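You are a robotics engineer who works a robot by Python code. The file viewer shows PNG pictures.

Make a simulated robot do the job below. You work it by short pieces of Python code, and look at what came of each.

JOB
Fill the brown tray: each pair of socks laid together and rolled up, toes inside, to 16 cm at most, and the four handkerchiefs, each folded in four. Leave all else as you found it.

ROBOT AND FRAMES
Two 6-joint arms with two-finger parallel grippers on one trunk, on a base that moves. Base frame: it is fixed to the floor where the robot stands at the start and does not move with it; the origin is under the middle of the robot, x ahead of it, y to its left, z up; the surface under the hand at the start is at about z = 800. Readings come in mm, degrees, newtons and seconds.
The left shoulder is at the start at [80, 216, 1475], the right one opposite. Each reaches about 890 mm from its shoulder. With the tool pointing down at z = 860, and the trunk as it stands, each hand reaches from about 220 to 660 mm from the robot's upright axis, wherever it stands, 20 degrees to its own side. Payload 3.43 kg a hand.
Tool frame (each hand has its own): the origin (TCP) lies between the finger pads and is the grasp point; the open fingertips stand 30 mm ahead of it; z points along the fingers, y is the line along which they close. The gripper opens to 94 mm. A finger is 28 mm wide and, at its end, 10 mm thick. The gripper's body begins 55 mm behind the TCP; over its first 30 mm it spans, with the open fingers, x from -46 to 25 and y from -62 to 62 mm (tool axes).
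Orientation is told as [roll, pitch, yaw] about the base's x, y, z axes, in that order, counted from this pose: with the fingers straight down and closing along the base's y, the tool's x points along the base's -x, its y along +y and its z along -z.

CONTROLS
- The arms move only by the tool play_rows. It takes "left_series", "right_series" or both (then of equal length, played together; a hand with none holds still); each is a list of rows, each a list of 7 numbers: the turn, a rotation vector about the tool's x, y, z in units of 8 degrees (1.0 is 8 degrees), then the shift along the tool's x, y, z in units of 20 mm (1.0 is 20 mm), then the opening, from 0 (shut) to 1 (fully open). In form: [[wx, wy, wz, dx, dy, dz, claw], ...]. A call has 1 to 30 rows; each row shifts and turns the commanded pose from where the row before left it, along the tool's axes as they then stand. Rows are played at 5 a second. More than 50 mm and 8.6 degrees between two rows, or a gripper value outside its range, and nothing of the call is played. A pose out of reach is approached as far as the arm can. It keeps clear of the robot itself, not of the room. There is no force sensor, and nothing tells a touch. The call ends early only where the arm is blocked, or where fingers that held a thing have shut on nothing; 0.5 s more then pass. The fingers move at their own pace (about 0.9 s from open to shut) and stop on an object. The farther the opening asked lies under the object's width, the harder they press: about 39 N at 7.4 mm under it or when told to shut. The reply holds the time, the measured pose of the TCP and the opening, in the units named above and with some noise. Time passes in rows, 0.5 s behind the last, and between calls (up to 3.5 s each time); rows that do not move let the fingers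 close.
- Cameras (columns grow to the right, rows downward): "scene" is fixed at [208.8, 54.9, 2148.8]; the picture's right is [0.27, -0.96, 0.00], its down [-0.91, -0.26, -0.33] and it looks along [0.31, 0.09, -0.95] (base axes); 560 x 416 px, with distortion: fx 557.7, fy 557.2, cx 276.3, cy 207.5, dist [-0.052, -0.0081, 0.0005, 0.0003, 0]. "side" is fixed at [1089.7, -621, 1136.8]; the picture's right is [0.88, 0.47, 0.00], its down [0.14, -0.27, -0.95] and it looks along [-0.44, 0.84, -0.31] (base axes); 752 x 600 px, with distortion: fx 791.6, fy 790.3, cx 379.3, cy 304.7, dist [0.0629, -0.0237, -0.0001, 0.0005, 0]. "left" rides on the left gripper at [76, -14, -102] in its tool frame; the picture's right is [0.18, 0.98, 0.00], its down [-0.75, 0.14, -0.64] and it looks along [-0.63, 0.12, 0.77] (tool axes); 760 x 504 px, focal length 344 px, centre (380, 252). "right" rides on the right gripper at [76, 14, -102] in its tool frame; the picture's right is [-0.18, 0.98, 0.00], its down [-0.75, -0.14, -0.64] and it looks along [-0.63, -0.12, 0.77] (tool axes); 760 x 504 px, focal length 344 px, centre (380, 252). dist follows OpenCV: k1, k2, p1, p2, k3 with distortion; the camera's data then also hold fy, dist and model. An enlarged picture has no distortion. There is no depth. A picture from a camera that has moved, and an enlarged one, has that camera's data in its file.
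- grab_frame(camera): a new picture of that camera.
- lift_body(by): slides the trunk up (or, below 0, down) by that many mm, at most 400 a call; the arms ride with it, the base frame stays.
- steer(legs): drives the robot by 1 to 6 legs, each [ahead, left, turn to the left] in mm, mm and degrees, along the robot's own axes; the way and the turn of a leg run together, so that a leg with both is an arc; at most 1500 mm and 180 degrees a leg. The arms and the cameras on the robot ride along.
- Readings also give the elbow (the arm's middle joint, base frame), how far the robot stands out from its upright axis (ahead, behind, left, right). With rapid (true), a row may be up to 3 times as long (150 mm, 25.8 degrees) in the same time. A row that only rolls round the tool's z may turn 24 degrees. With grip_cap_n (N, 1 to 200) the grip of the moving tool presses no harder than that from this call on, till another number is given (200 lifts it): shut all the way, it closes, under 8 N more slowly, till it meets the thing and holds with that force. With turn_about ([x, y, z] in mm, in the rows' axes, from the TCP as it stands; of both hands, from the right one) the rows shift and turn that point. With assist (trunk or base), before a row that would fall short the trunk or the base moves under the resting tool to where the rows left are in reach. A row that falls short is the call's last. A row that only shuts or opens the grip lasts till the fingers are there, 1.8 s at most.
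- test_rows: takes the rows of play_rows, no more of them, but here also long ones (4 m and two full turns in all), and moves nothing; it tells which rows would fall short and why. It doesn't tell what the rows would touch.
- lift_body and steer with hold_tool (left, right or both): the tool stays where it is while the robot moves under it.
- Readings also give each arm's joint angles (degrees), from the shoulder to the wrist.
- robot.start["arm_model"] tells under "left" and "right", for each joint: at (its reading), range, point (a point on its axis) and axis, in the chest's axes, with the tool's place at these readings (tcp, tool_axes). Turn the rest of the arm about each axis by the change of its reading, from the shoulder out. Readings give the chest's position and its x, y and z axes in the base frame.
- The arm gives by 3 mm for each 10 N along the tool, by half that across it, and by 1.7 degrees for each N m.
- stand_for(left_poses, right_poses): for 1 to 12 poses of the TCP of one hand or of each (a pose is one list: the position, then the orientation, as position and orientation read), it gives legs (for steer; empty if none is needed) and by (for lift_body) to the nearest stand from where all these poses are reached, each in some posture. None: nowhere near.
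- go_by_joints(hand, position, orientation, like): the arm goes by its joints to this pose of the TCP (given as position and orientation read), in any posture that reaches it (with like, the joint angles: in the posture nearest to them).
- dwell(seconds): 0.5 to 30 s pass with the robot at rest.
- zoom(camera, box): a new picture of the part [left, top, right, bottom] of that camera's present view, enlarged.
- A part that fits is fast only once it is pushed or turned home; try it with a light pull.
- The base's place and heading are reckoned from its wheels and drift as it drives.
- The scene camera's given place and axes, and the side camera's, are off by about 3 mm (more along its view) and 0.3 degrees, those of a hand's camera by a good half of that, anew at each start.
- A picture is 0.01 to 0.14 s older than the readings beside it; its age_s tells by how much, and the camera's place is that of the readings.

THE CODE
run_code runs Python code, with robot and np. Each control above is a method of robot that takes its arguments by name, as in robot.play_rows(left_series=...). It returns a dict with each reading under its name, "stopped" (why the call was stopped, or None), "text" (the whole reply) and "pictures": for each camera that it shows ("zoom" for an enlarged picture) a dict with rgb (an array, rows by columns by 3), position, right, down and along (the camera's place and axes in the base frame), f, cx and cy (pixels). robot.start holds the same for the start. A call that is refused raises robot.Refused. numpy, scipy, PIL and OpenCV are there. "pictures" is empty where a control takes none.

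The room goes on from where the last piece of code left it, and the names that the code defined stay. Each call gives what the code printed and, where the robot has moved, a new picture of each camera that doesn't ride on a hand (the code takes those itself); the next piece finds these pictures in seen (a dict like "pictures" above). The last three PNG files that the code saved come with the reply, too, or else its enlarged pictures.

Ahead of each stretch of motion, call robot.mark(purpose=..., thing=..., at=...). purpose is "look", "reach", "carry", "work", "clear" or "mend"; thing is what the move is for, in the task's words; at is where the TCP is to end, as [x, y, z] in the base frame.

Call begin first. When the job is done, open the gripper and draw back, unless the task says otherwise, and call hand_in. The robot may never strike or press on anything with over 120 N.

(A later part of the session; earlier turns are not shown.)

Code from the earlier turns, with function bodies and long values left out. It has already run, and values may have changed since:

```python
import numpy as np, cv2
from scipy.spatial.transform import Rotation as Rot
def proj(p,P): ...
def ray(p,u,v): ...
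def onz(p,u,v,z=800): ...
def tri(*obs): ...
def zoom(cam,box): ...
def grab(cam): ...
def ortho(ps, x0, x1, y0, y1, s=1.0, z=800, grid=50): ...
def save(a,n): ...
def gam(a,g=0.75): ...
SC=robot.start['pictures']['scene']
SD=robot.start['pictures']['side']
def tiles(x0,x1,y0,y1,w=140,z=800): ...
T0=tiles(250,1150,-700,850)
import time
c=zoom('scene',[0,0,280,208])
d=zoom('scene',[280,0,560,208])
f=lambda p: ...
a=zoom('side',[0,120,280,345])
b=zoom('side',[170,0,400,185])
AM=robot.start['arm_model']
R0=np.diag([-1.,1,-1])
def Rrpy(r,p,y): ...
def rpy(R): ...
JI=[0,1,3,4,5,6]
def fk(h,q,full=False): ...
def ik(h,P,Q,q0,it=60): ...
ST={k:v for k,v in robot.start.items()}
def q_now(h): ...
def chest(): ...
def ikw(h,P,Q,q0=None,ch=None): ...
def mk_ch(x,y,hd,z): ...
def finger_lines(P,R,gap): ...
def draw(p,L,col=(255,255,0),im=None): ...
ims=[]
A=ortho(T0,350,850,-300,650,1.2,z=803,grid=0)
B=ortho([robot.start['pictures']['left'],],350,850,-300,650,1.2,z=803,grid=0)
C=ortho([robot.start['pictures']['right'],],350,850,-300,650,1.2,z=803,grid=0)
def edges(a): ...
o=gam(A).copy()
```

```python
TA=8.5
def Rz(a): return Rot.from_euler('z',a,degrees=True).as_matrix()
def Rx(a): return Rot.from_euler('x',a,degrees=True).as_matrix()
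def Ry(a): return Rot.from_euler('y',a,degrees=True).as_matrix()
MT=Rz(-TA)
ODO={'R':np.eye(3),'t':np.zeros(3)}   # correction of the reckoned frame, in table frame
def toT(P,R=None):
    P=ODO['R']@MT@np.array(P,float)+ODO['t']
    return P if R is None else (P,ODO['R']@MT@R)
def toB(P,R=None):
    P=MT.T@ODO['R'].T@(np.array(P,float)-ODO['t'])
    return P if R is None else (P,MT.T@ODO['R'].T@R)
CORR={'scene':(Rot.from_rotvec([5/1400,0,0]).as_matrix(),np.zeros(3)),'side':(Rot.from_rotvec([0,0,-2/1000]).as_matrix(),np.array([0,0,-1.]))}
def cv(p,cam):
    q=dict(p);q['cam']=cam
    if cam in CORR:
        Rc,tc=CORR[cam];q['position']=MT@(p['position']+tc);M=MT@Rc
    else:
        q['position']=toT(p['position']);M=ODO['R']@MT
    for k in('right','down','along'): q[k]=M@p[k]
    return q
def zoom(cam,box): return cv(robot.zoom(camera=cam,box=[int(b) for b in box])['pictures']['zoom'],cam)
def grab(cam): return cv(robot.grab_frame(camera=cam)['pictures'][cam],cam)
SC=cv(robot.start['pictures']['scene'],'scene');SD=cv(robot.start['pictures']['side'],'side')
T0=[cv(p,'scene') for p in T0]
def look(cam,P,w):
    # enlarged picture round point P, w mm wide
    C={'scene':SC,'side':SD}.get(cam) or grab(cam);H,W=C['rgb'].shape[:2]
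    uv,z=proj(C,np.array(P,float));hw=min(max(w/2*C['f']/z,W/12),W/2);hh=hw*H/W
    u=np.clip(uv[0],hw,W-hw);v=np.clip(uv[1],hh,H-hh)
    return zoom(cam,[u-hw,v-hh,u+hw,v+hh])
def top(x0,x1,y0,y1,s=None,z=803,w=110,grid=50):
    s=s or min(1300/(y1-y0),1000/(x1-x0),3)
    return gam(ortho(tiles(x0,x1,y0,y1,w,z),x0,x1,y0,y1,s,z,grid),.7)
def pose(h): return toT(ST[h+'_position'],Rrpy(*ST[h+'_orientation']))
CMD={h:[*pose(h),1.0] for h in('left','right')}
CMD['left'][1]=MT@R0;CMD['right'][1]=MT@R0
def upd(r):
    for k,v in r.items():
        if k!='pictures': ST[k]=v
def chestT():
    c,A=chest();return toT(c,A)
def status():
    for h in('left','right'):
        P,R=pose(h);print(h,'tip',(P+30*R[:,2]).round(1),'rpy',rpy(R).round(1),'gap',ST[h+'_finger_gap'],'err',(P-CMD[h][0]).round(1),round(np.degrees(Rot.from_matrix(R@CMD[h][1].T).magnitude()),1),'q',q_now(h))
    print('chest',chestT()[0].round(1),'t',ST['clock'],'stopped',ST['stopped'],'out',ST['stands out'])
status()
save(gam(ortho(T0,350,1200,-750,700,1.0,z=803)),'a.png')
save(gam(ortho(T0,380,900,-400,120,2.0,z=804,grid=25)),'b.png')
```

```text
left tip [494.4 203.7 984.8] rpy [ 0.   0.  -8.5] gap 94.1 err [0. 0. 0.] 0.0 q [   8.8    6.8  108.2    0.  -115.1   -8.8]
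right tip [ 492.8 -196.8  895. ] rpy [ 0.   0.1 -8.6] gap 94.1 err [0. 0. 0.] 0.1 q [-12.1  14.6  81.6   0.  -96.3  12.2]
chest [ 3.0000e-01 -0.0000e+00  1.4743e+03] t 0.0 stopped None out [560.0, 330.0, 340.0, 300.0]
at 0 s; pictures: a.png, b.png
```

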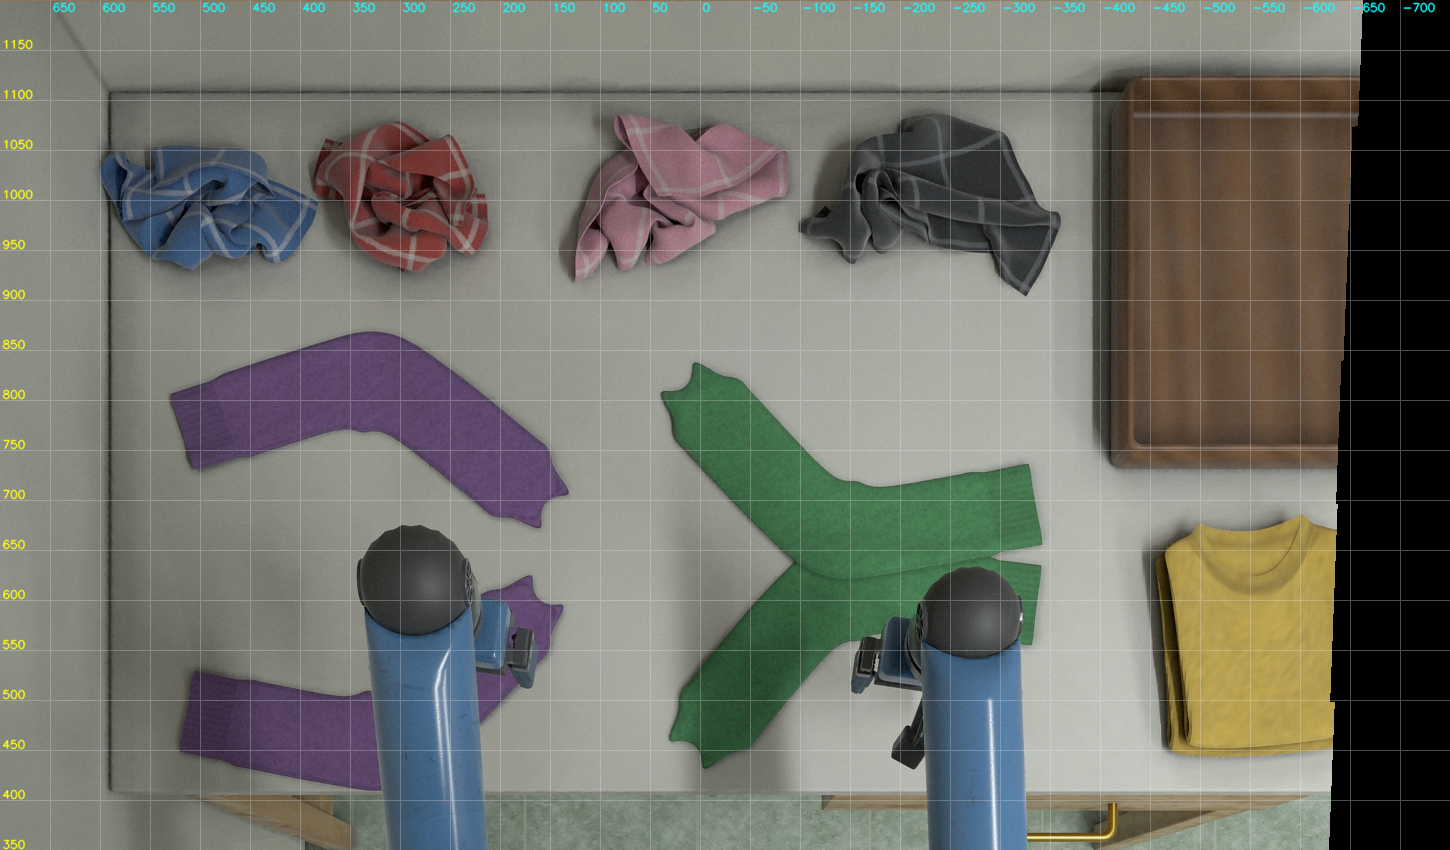

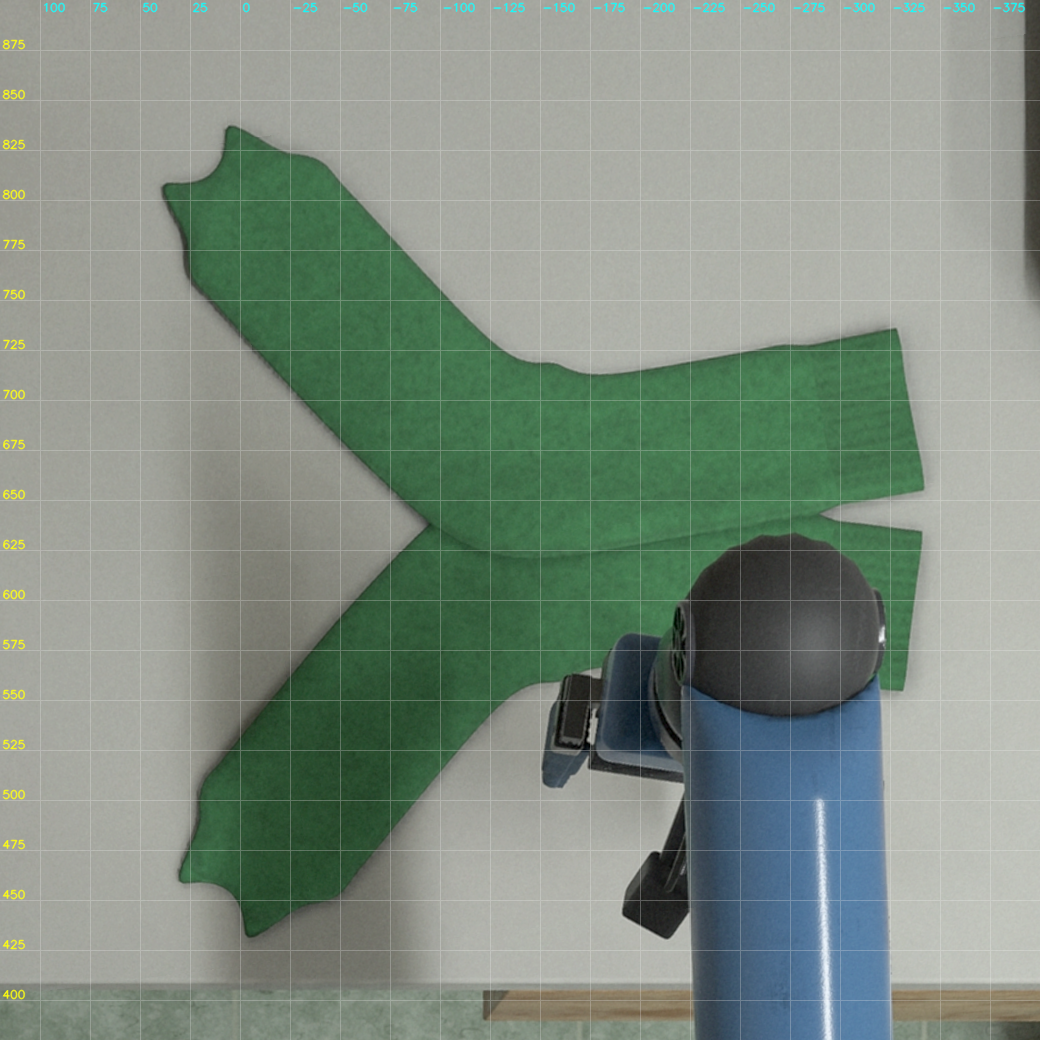

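```python
from scipy.interpolate import PchipInterpolator
from scipy.spatial.transform import Slerp
np.set_printoptions(suppress=True,precision=2,linewidth=200)
def ori(yaw,tilt=0,tdir=0): return Rz(tdir)@Ry(-tilt)@Rz(-tdir)@Rz(yaw)@R0
def W(tip=None,R=None,g=None,v=40,n=None): return dict(tip=tip,R=R,g=g,v=v,n=n)   # g: gap in mm
def ctip(h): return CMD[h][0]+30*CMD[h][1][:,2]
def plan(start=None,**wp):
    S=start or CMD;hs=list(wp);K=len(wp[hs[0]]);D={}
    for h in hs:
        assert len(wp[h])==K
        P=[S[h][0]+30*S[h][1][:,2]];R=[S[h][1]];G=[S[h][2]*94]
        for w in wp[h]:
            P.append(P[-1] if w['tip'] is None else np.array(w['tip'],float));R.append(R[-1] if w['R'] is None else w['R']);G.append(G[-1] if w['g'] is None else w['g'])
        D[h]=(np.array(P),R,np.array(G,float))
    ns=[]
    for k in range(K):
        n=0.6
        for h in hs:
            P,R,G=D[h];w=wp[h][k]
            rv=Rot.from_matrix(R[k].T@R[k+1]).as_rotvec()
            n=max(n,np.linalg.norm(P[k+1]-P[k])/w['v'],np.degrees(np.linalg.norm(rv))/8.2,w['n'] or 0)
        ns.append(n)
    ns=np.array(ns)
    for it in range(60):
        N=int(np.ceil(ns.sum()-1e-6));t=np.r_[0,np.cumsum(ns)]*N/ns.sum();t[-1]=N;ts=np.arange(1,N+1);out={};bad=set()
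        for h in hs:
            P,R,G=D[h];Pi=PchipInterpolator(t,P)(ts);Ri=Slerp(t,Rot.from_matrix(np.array(R)))(ts).as_matrix();Gi=np.interp(ts,t,G)
            out[h]=[[Pi[i]-30*Ri[i][:,2],Ri[i],float(np.clip(Gi[i]/94,0,1))] for i in range(N)]
            pr=S[h]
            for i,c in enumerate(out[h]):
                if np.linalg.norm(c[0]-pr[0])>49: bad.add(min(K-1,np.searchsorted(t,i+.5)-1))
                pr=c
        if not bad:break
        for k in bad: ns[k]*=1.05
    return out
def rows_of(h,tr,pr=None):
    pr=pr or CMD[h];rows=[]
    for c in tr:
        w=np.degrees(Rot.from_matrix(pr[1].T@c[1]).as_rotvec())/8;d=pr[1].T@(c[0]-pr[0])/20
        rows.append([float(x) for x in np.r_[w,d,c[2]]]);pr=c
    return rows
def body_pts(h,P,R,g):
    s=-1 if h=='left' else 1;gap=g*94
    L=[[x,y*(gap/2+10),30] for x in(-12,12) for y in(-1,1)]+[[x,y*(gap/2+14),0] for x in(-14,14) for y in(-1,1)]
    L+=[[x,y,z] for x in(-46,25) for y in(-62,62) for z in(-55,-100)]
    L+=[[76+a,14*s+b,-108+c] for a in(-15,25) for b in(-18,18) for c in(-22,18)]
    return P+np.array(L,float)@R.T
def check(out,ch=None,q0=None,verbose=True):
    c,A=ch or chestT();res={};allp={}
    for h,tr in out.items():
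        q=q_now(h) if q0 is None else q0[h];qs=[];es=[];m=dict(table=1e9,fing=1e9,wall=1e9,back=1e9,shelf=1e9);allp[h]=[]
        for P,R,g in tr:
            q,e=ik(h,A.T@(P-c),A.T@R,q);qs.append(q);es.append(e)
            _,_,pts=fk(h,q,True);el=c+A@pts[2][0];wr=c+A@pts[4][0];B=body_pts(h,P,R,g)
            sp=[(el,65),(wr,56),((el+wr)/2,55),(wr+70*R[:,2],42)]+[(b,0) for b in B[8:]]
            allp[h].append(sp+[(b,0) for b in B[:8]])
            m['fing']=min(m['fing'],B[:8,2].min()-800)
            for p,r in sp+[(b,0) for b in B[:8]]:
                m['wall']=min(m['wall'],592-p[1]-r);m['back']=min(m['back'],1108-p[0]-r)
                m['shelf']=min(m['shelf'],np.hypot(max(0,720-p[0]),max(0,1335-p[2]))-r)
            for p,r in sp:
                if p[0]+r>400:m['table']=min(m['table'],p[2]-r-800)
        qs=np.array(qs);res[h]=qs[-1]
        if verbose: print(h,len(tr),'rows; ikerr',round(max(es),1),[i for i,e in enumerate(es) if e>1.5],'qmin',qs.min(0).round(),'qmax',qs.max(0).round(),'maxdq',np.abs(np.diff(np.vstack([qs[:1],qs]),axis=0)).max().round(),{k:int(v) for k,v in m.items()})
    if len(out)==2 and verbose:
        print(' hands apart',int(min(min(np.linalg.norm(p-p2)-r-r2 for p,r in a for p2,r2 in b) for a,b in zip(allp['left'],allp['right']))))
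    return res
def test(out):
    r=robot.test_rows(**{h+'_series':rows_of(h,tr[:30]) for h,tr in out.items()});print('TEST:',r['text'][:700]);return r
def play(out,quiet=False,**kw):
    N=len(next(iter(out.values())));parts=int(np.ceil(N/30));cuts=np.linspace(0,N,parts+1).round().astype(int)
    for a,b in zip(cuts[:-1],cuts[1:]):
        r=robot.play_rows(**{h+'_series':rows_of(h,tr[a:b]) for h,tr in out.items()},**kw);upd(r)
        for h,tr in out.items(): CMD[h]=list(tr[b-1])
        if r['stopped'] or 'short' in r['text']:
            print('!!',r['text'][:900]);status();raise RuntimeError('stopped')
    if not quiet: status()
    return r
def mark(purpose,thing,tip): robot.mark(purpose=purpose,thing=thing,at=[float(x) for x in toB(np.array(tip,float)+[0,0,30]).round()])
def end(out): return {h:tr[-1] for h,tr in out.items()}
def sync(hs=('left','right')):
    for h in hs: CMD[h]=[*pose(h),CMD[h][2]]
ch=mk_ch(215,-30,0,1385)
S={'left':[np.array([808,-46,860.]),ori(-107),.45],'right':[np.array([725,-305,860.]),ori(73),.45]}
o=plan(start=S,left=[W((808,-46,801)),W((740,-46,900)),W((630,-48,945),ori(-90,15)),W((520,-52,890),ori(-78,30)),W((460,-55,820),ori(-69,40,21))],
 right=[W((725,-305,801)),W((690,-305,880)),W((635,-306,915),ori(90,15)),W((585,-307,870),ori(102,30)),W((558,-308,820),ori(111,40,21))])
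check(o,ch,{'left':[0,20,80,0,-90,-90],'right':[0,20,80,0,-90,-90]})
```

```text
left 13 rows; ikerr 0.0 [] qmin [ -85.  -14.   42.  -39. -112.  -83.] qmax [-24.  39. 124.   0. -81.  11.] maxdq 16.0 {'table': 87, 'fing': 0, 'wall': 293, 'back': 233, 'shelf': 127}
right 13 rows; ikerr 0.0 [] qmin [   8.  -30.   84.   -0. -112. -162.] qmax [ 44.  12. 130.  38. -69. -81.] maxdq 16.0 {'table': 45, 'fing': 0, 'wall': 671, 'back': 310, 'shelf': 159}
 hands apart 23
at 0 s; pictures: none, as the robot has not moved
```

```python
mark('reach','green socks',(716,-272,895))
t0=time.time()
r=robot.steer(legs=[[210,-135,8.8]]);upd(r);print(r['text'][:200])
r=robot.lift_body(by=-90,hold_tool='right');upd(r);print(r['text'])
sync();status();print(time.time()-t0, rpy(chestT()[1]@R0))
def overlay(hs=('left','right')):
    ims=[]
    for h in hs:
        P,R=pose(h);row=[];L=finger_lines(P,R,ST[h+'_finger_gap'])
        for cam in('side','scene',h):
            p=look(cam,P+15*R[:,2],200) if cam!=h else grab(h)
            im=draw(p,L);row.append(cv2.resize(im if cam!=h else im[:,44:716],(640,480)))
        ims.append(np.hstack(row))
    return np.vstack(ims)
save(overlay(),'a.png')
```

```text
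clock: 2.4
left_position: [640.8, 217.7, 1014.3]
left_orientation: [0.1, 0.1, 8.4]
left_finger_gap: 94.1
left_joint angles: [8.8, 6.8, 0.0, 108.2, 0.0, -115.1, -8.8]
left_elbow: [349.0, 129.0, 1119.0]
clock: 4.3
left_position: [638.9, 219.0, 925.1]
left_orientation: [0.0, 0.0, 8.4]
left_finger_gap: 94.1
left_joint angles: [8.9, 6.9, 0.0, 108.2, 0.0, -115.1, -8.9]
left_elbow: [349.0, 129.0, 1029.0]
right_position: [753.6, -165.4, 925.4]
right_orientation: [0.0, 0.2, 8.3]
right_finger_gap: 94.1
right_joint angles: [-12.1, 16.5, 0.0, 95.2, 0.0, -111.8, 12.2]
right_elbow: [465.0, -273.0, 1048.0]
trunk travel left (down, up): [-716.0, 124.0]
robot x, y, heading: [220.9, -121.8, 8.5]
stands out: [560.0, 380.0, 380.0, 380.0]
chest position: [224.9, -119.8, 1384.6]
chest axes: [[0.9894, 0.1453, -0.0004], [-0.1453, 0.9894, 0.0], [0.0004, 0.0, 1.0]]
left tip [664.3 122.2 895.1] rpy [ 0.   0.  -0.1] gap 94.1 err [0. 0. 0.] 0.0 q [   8.9    6.9  108.2    0.  -115.1   -8.9]
right tip [ 720.8 -275.   895.4] rpy [ 0.   0.2 -0.2] gap 94.1 err [0. 0. 0.] 0.0 q [ -12.1   16.5   95.2    0.  -111.8   12.2]
chest [ 204.7 -151.7 1384.6] t 4.3 stopped None out [560.0, 380.0, 380.0, 380.0]
1.9995331764221191 [ 0.    0.02 -0.15]
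at 4 s; pictures: scene, side, a.png
```

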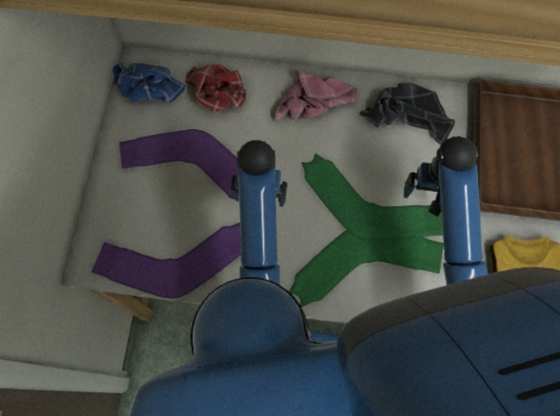

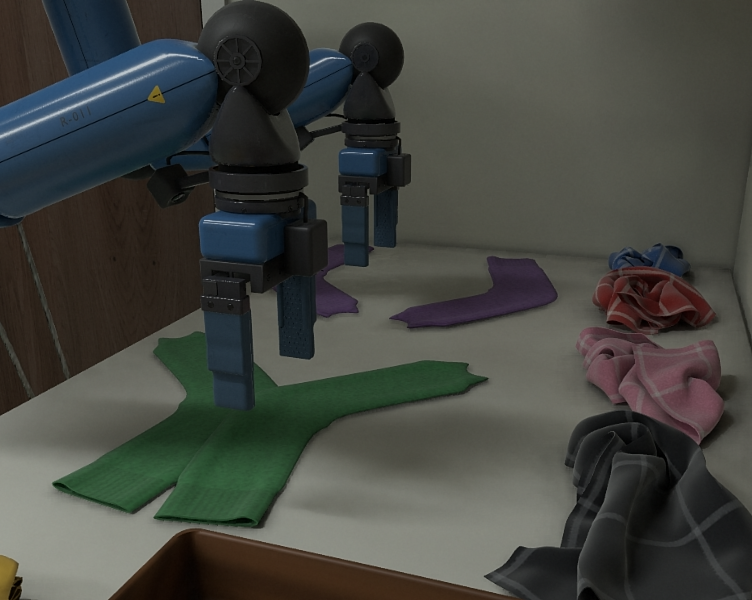

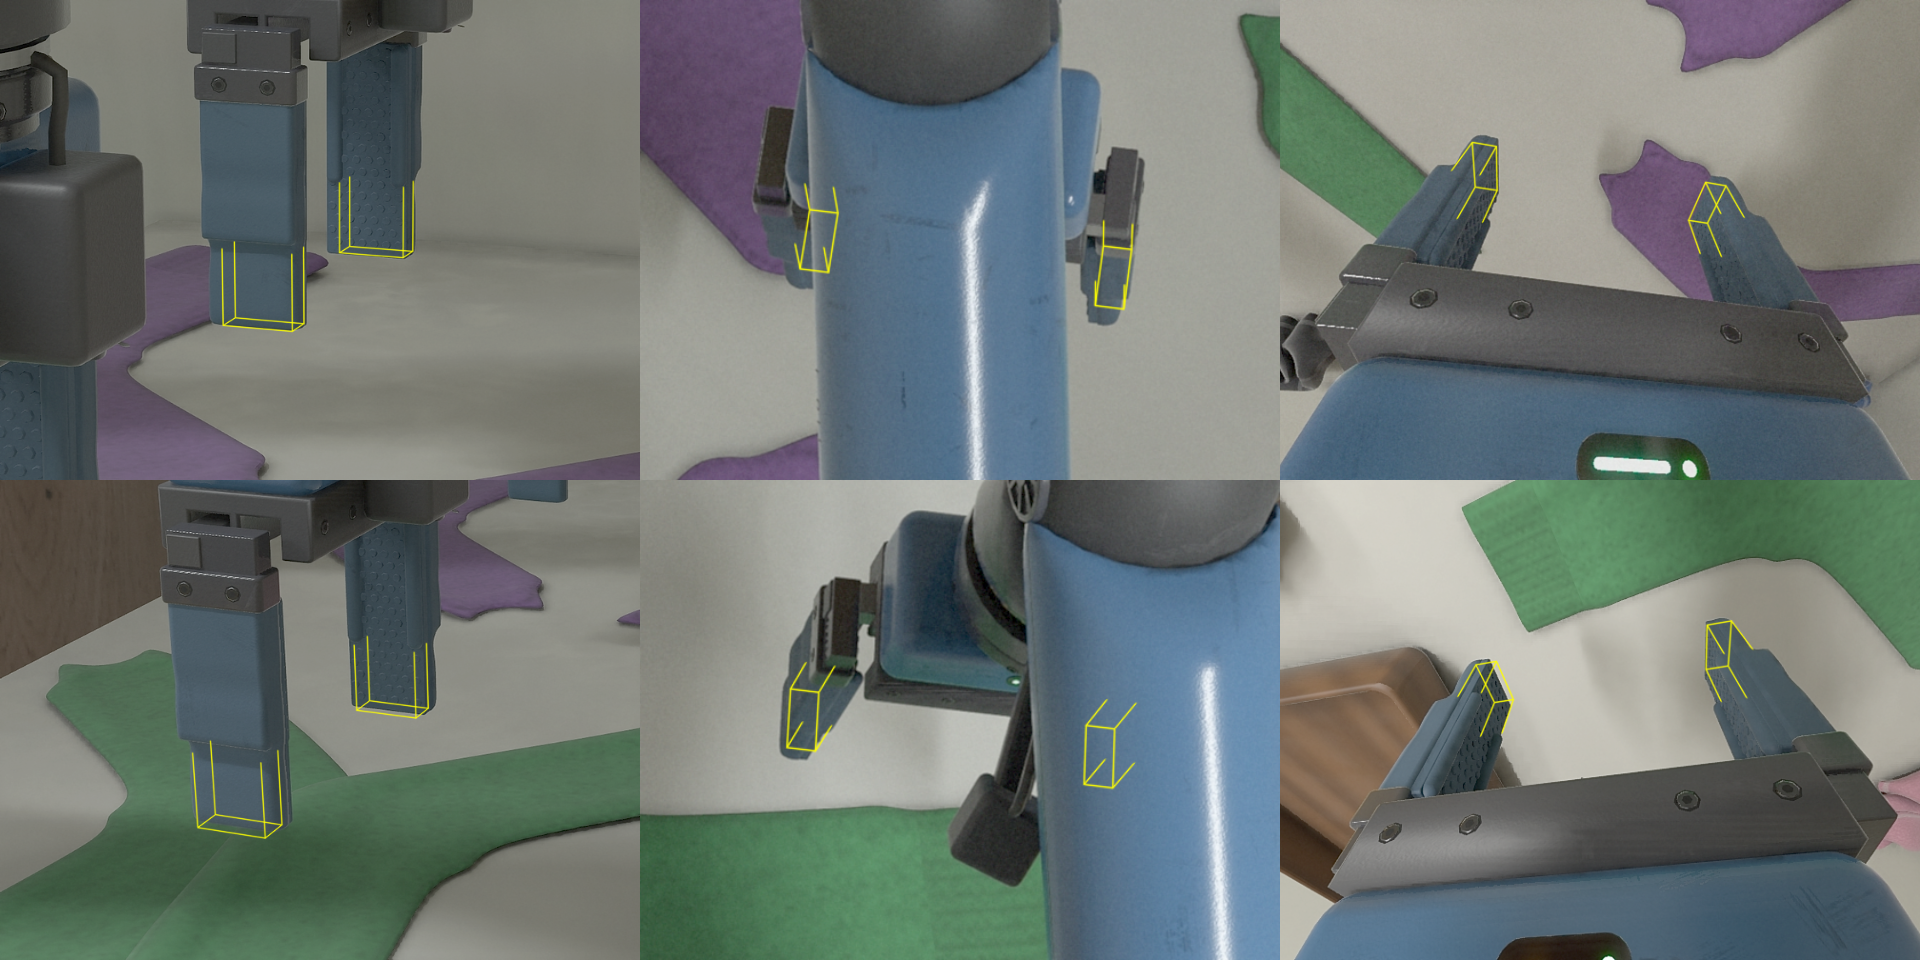

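```python
o=plan(left=[W((790,5,870),ori(-90),50),W((817,-14,812),ori(-108),42,v=25)],right=[W((723,-302,865),ori(72),50),W((723,-305,812),ori(85),42,v=25)])
check(o);test(o)
mark('reach','green sock',(817,-14,801))
t0=time.time();play(o);print(time.time()-t0)
save(overlay(),'a.png')
```

```text
left 14 rows; ikerr 0.0 [] qmin [  -8.    8.   56.   -0. -115. -100.] qmax [  7.  32. 106.   0. -88. -15.] maxdq 9.0 {'table': 97, 'fing': 12, 'wall': 417, 'back': 224, 'shelf': 151}
right 14 rows; ikerr 0.0 [] qmin [ -12.   14.   83.   -0. -112.  -77.] qmax [ -8.  16.  95.   0. -98.   5.] maxdq 7.0 {'table': 97, 'fing': 12, 'wall': 802, 'back': 307, 'shelf': 148}
 hands apart 187
TEST: every row is in reach
left tip [815.8 -14.8 812.2] rpy [  -0.3    0.1 -108.1] gap 41.9 err [-1.  -0.9  0.2] 0.3 q [ -8.3  31.7  56.3  -0.2 -88.2 -99.6]
right tip [ 722.4 -305.1  811.9] rpy [ 0.   0.  84.8] gap 41.9 err [-0.6 -0.1 -0.1] 0.2 q [ -8.2  14.   83.6   0.  -97.6 -76.7]
chest [ 204.3 -151.6 1384.6] t 7.7 stopped None out [660.0, 380.0, 380.0, 380.0]
2.1200294494628906
at 8 s; pictures: scene, side, a.png
```

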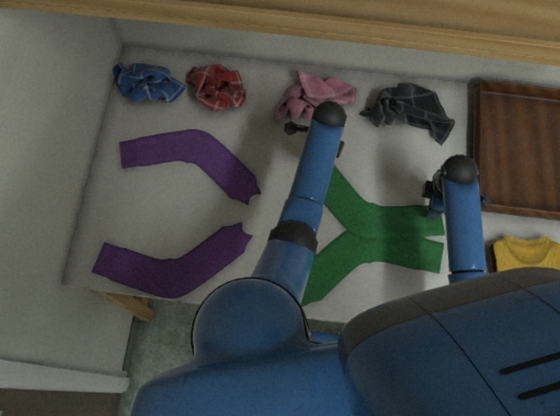

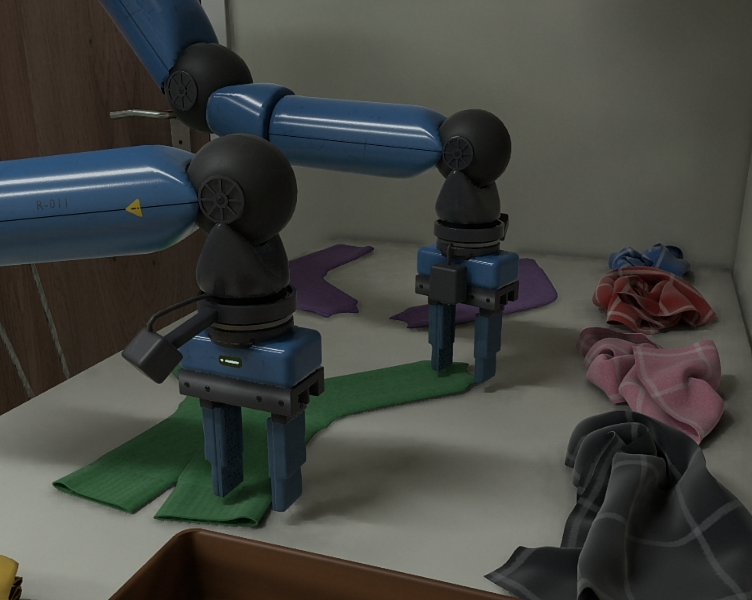

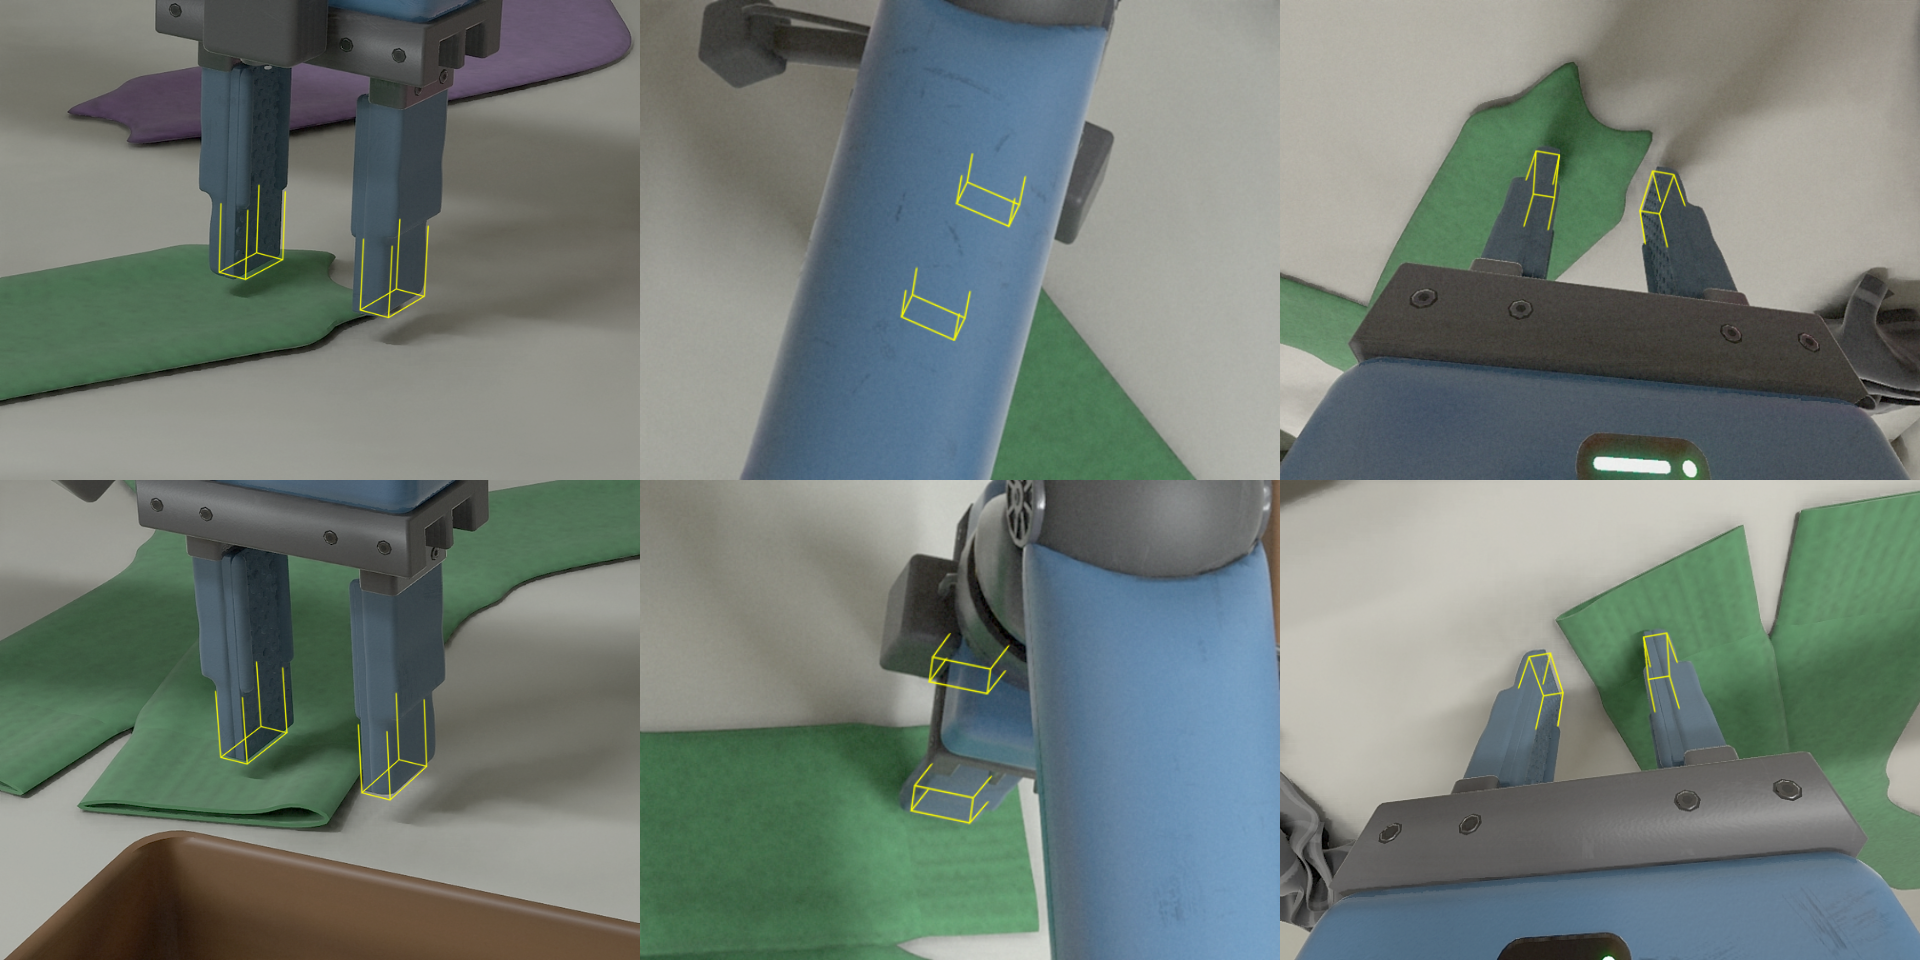

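```python
def views(hs=('left','right'),w=200,cams=('side','hand')):
    ims=[]
    for h in hs:
        P,R=pose(h);row=[]
        for cam in cams:
            if cam=='hand': p=zoom(h,[190,60,570,312])
            elif cam=='wide': p=grab(h)
            else: p=look(cam,P+20*R[:,2],w)
            im=gam(p['rgb'],.65);row.append(cv2.resize(im,(int(im.shape[1]*480/im.shape[0]),480)))
        ims.append(np.hstack(row))
    return np.vstack(ims)
o=plan(left=[W((817,-14,800.5),n=2)],right=[W((723,-305,800.5),n=2)]);play(o)
save(views(),'a.png')
o=plan(left=[W(g=0,n=1)],right=[W(g=0,n=1)]);play(o)
save(views(),'b.png')
```

```text
left tip [816.4 -14.8 802.5] rpy [  -0.2    0.2 -108. ] gap 41.9 err [-0.5 -0.9  2. ] 0.3 q [ -8.3  32.3  53.2  -0.2 -85.8 -99.5]
right tip [ 722.7 -305.2  802.2] rpy [ 0.   0.  84.7] gap 41.9 err [-0.3 -0.2  1.7] 0.3 q [ -8.2  14.2  81.4   0.  -95.7 -76.6]
chest [ 203.  -151.7 1384.8] t 8.5 stopped None out [660.0, 380.0, 380.0, 380.0]
left tip [816.3 -14.7 802.6] rpy [  -0.1   -0.2 -108. ] gap 3.3 err [-0.6 -0.6  2.1] 0.2 q [ -8.2  32.2  53.5   0.2 -85.9 -99.7]
right tip [ 722.8 -304.6  802.3] rpy [-0.2 -0.1 84.7] gap 2.6 err [-0.3  0.3  1.8] 0.4 q [ -8.3  14.   81.7   0.  -95.6 -76.6]
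chest [ 203.2 -151.6 1384.6] t 10.1 stopped None out [660.0, 380.0, 380.0, 380.0]
at 10 s; pictures: scene, side, a.png, b.png
```

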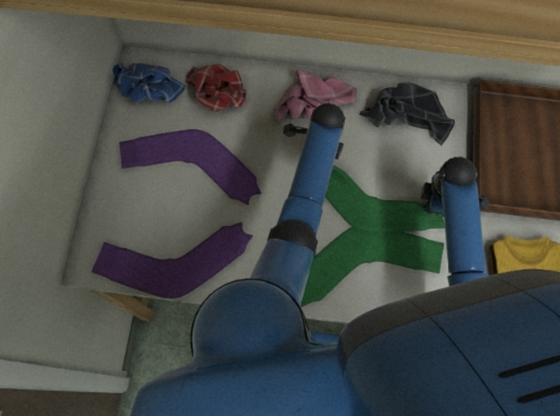

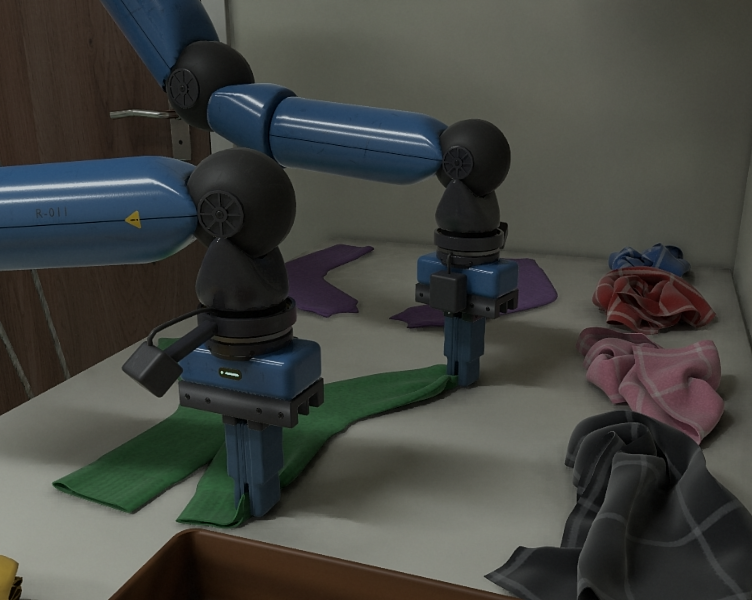

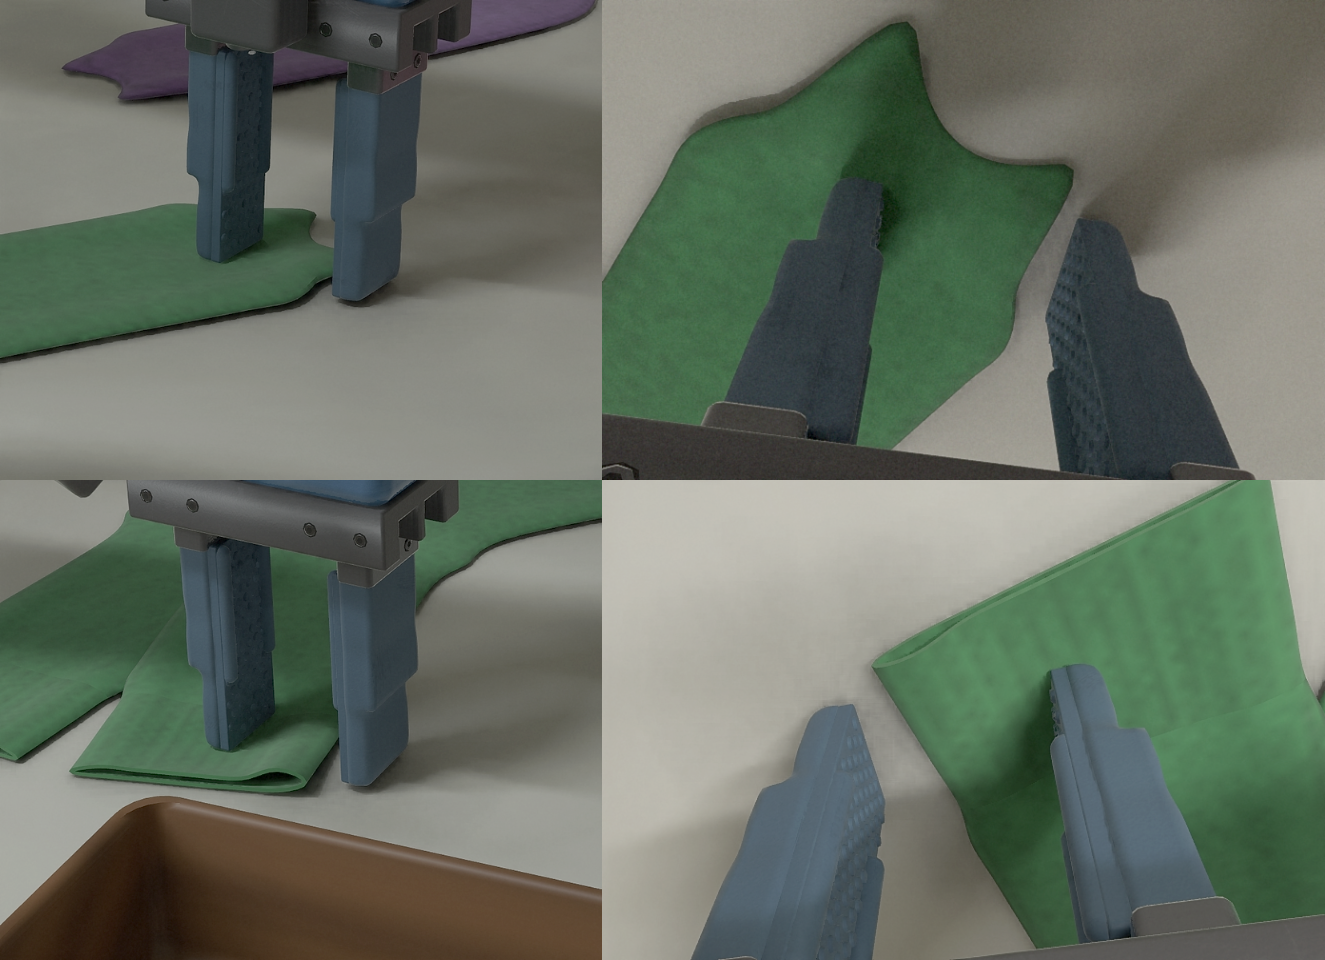

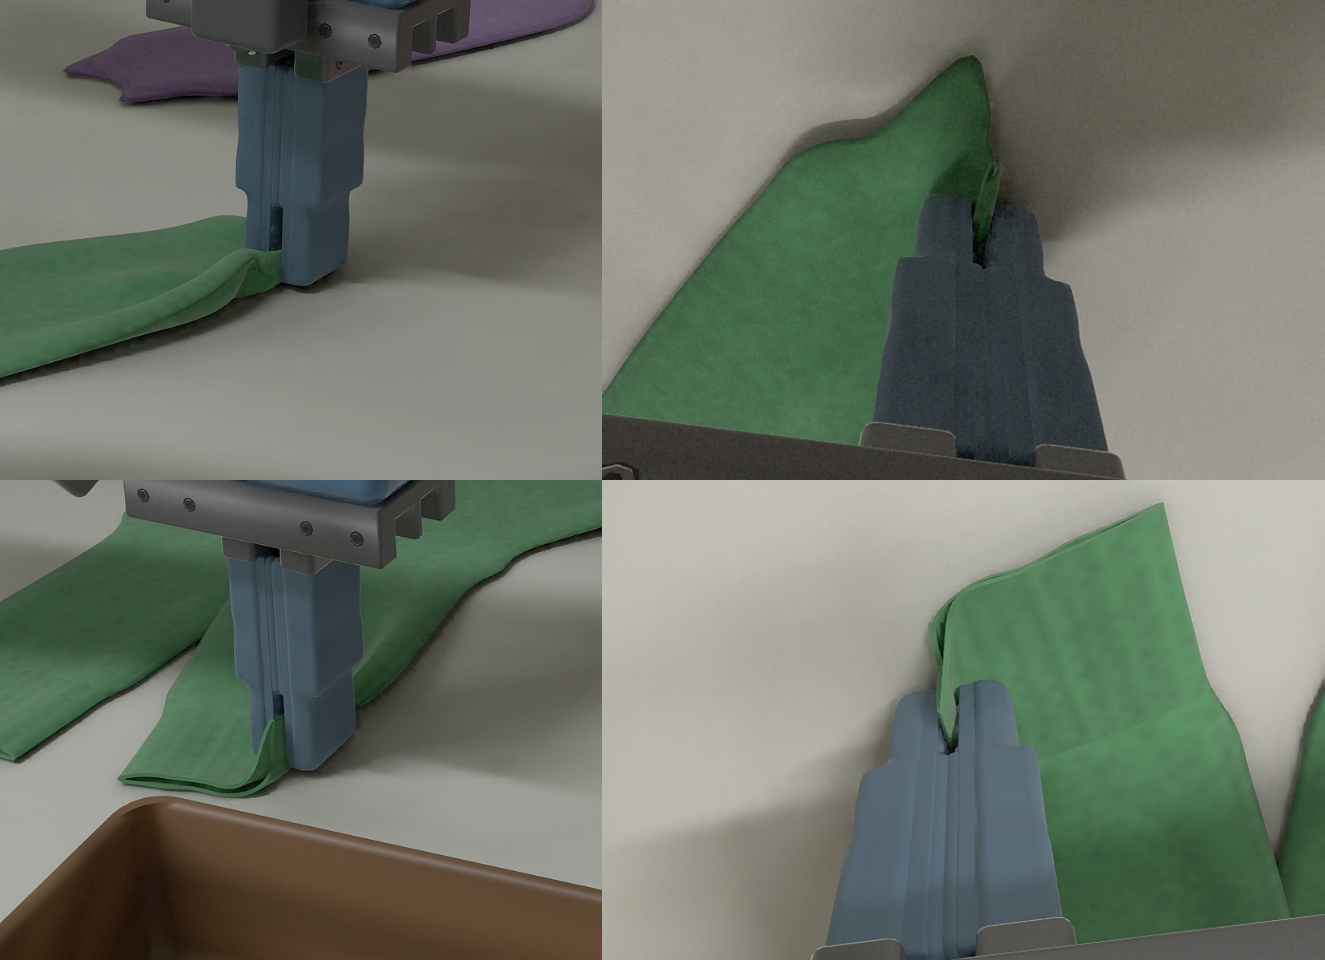

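```python
o=plan(left=[W((775,-12,875),ori(-104,0),v=25),W((655,-10,945),ori(-90,12),v=30),W((545,-12,890),ori(-77,28,12),v=28),W((474,-16,818),ori(-70,42,20),v=20)],
 right=[W((705,-305,870),ori(88,0),v=25),W((655,-310,925),ori(95,12),v=30),W((618,-308,875),ori(100,28,8),v=28),W((588,-305,818),ori(104,42,14),v=20)])
check(o);test(o)
mark('work','green sock',(474,-16,818))
play(o)
save(views(w=300,cams=('side','wide')),'a.png')
save(top(380,900,-400,120),'b.png')
```

```text
left 18 rows; ikerr 0.0 [] qmin [ -72.  -35.   61.  -42. -114.  -98.] qmax [ -8.  30. 134.   0. -81.   6.] maxdq 11.0 {'table': 59, 'fing': 11, 'wall': 299, 'back': 232, 'shelf': 122}
right 18 rows; ikerr 0.0 [] qmin [ -11.  -32.   86.   -2. -111.  -97.] qmax [ -8.  14. 126.   5. -43. -78.] maxdq 8.0 {'table': 39, 'fing': 11, 'wall': 840, 'back': 323, 'shelf': 147}
 hands apart 182
TEST: left hand would fall short: row 17, 18 (row 17: the arm would meet the robot's body; short by 9.0 mm and 1.0 degrees; no clear posture reaches the last pose from here; it does with the base -71.0 mm ahead and 71.0 to the left; it does with the tool turned by [-7.0, 13.0, 0.0] degrees about the base axes; with assist the robot looks for a place from which the rows are in reach)
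!! clock: 14.0
left_position: [467.8, 49.1, 861.7]
left_orientation: [38.2, 0.3, -63.7]
left_finger_gap: 3.0
left_joint angles: [-62.3, -34.9, 0.0, 123.8, -37.9, -83.3, -7.2]
left_elbow: [168.0, 248.0, 1066.0]
left hand out of reach, approached as far as the arm can: row 17 (row 17: the arm would meet the robot's body; short by 9.0 mm and 1.0 degrees)
right_position: [613.7, -221.6, 851.9]
right_orientation: [-39.2, 0.1, 111.7]
right_finger_gap: 2.6
right_joint angles: [-9.9, -30.2, 0.0, 119.3, 2.7, -50.0, -94.4]
right_elbow: [192.0, -369.0, 1053.0]
left joints allow a turn about the tool's z of: [160.0, -180.0]
right joints allow a turn about the tool's z of: [260.0, -70.0]
trunk travel left (down, up): [-716.0, 124.0]
robot x, y, heading: [220.9, -121.8, 8.5]
stands out: [400.0, 380.0, 450.0, 380.0]
chest position: [224.5, -119.9, 1384.6]
chest axes: [[0.9894, 0.1454, 0.0], [-0.1454, 0.98
left tip [487.5 -14.8 838.1] rpy [ 38.2   0.3 -72.2] gap 3.0 err [14.8  2.3 21.4] 4.4 q [-62.3 -34.9 123.8 -37.9 -83.3  -7.2]
right tip [ 592.7 -305.6  828.7] rpy [-39.2   0.1 103.2] gap 2.6 err [ 5.7 -0.  11.6] 2.9 q [ -9.9 -30.2 119.3   2.7 -50.  -94.4]
chest [ 204.3 -151.8 1384.6] t 14.0 stopped None out [400.0, 380.0, 450.0, 380.0]
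Traceback (most recent call last):
  File "code12", line 6, in <module>
    play(o)
    ~~~~^^^
  File "code8", line 77, in play
    print('!!',r['text'][:900]);status();raise RuntimeError('stopped')
                                         ^^^^^^^^^^^^^^^^^^^^^^^^^^^^^
RuntimeError: stopped
at 14 s; pictures: scene, side
```

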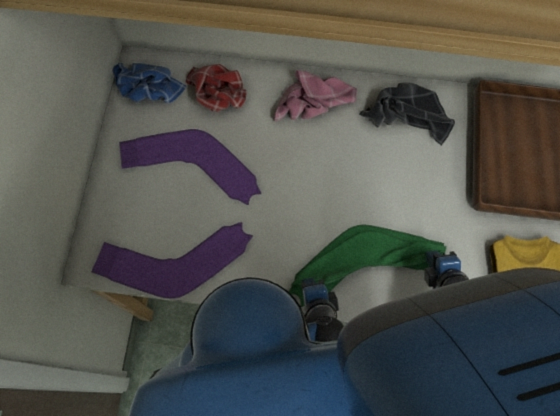

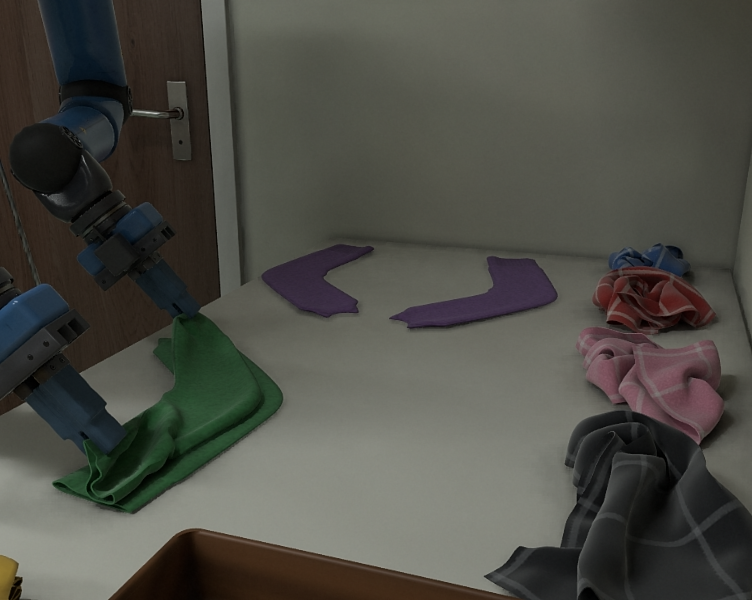

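```python
sync()
def go(o,purpose=None,thing=None,at=None,**kw):
    check(o)
    r=robot.test_rows(**{h+'_series':rows_of(h,tr[:30]) for h,tr in o.items()})
    if 'every row is in reach' not in r['text']:
        print('NOT PLAYED:',r['text'][:900]);raise RuntimeError('test')
    if purpose: mark(purpose,thing,at if at is not None else (lambda c:c[0]+30*c[1][:,2])(next(iter(o.values()))[-1]))
    return play(o,**kw)
save(views(w=300,cams=('side','wide')),'a.png')
save(top(380,750,-400,120,grid=25),'b.png')
```

```text
at 14 s; pictures: a.png, b.png
```

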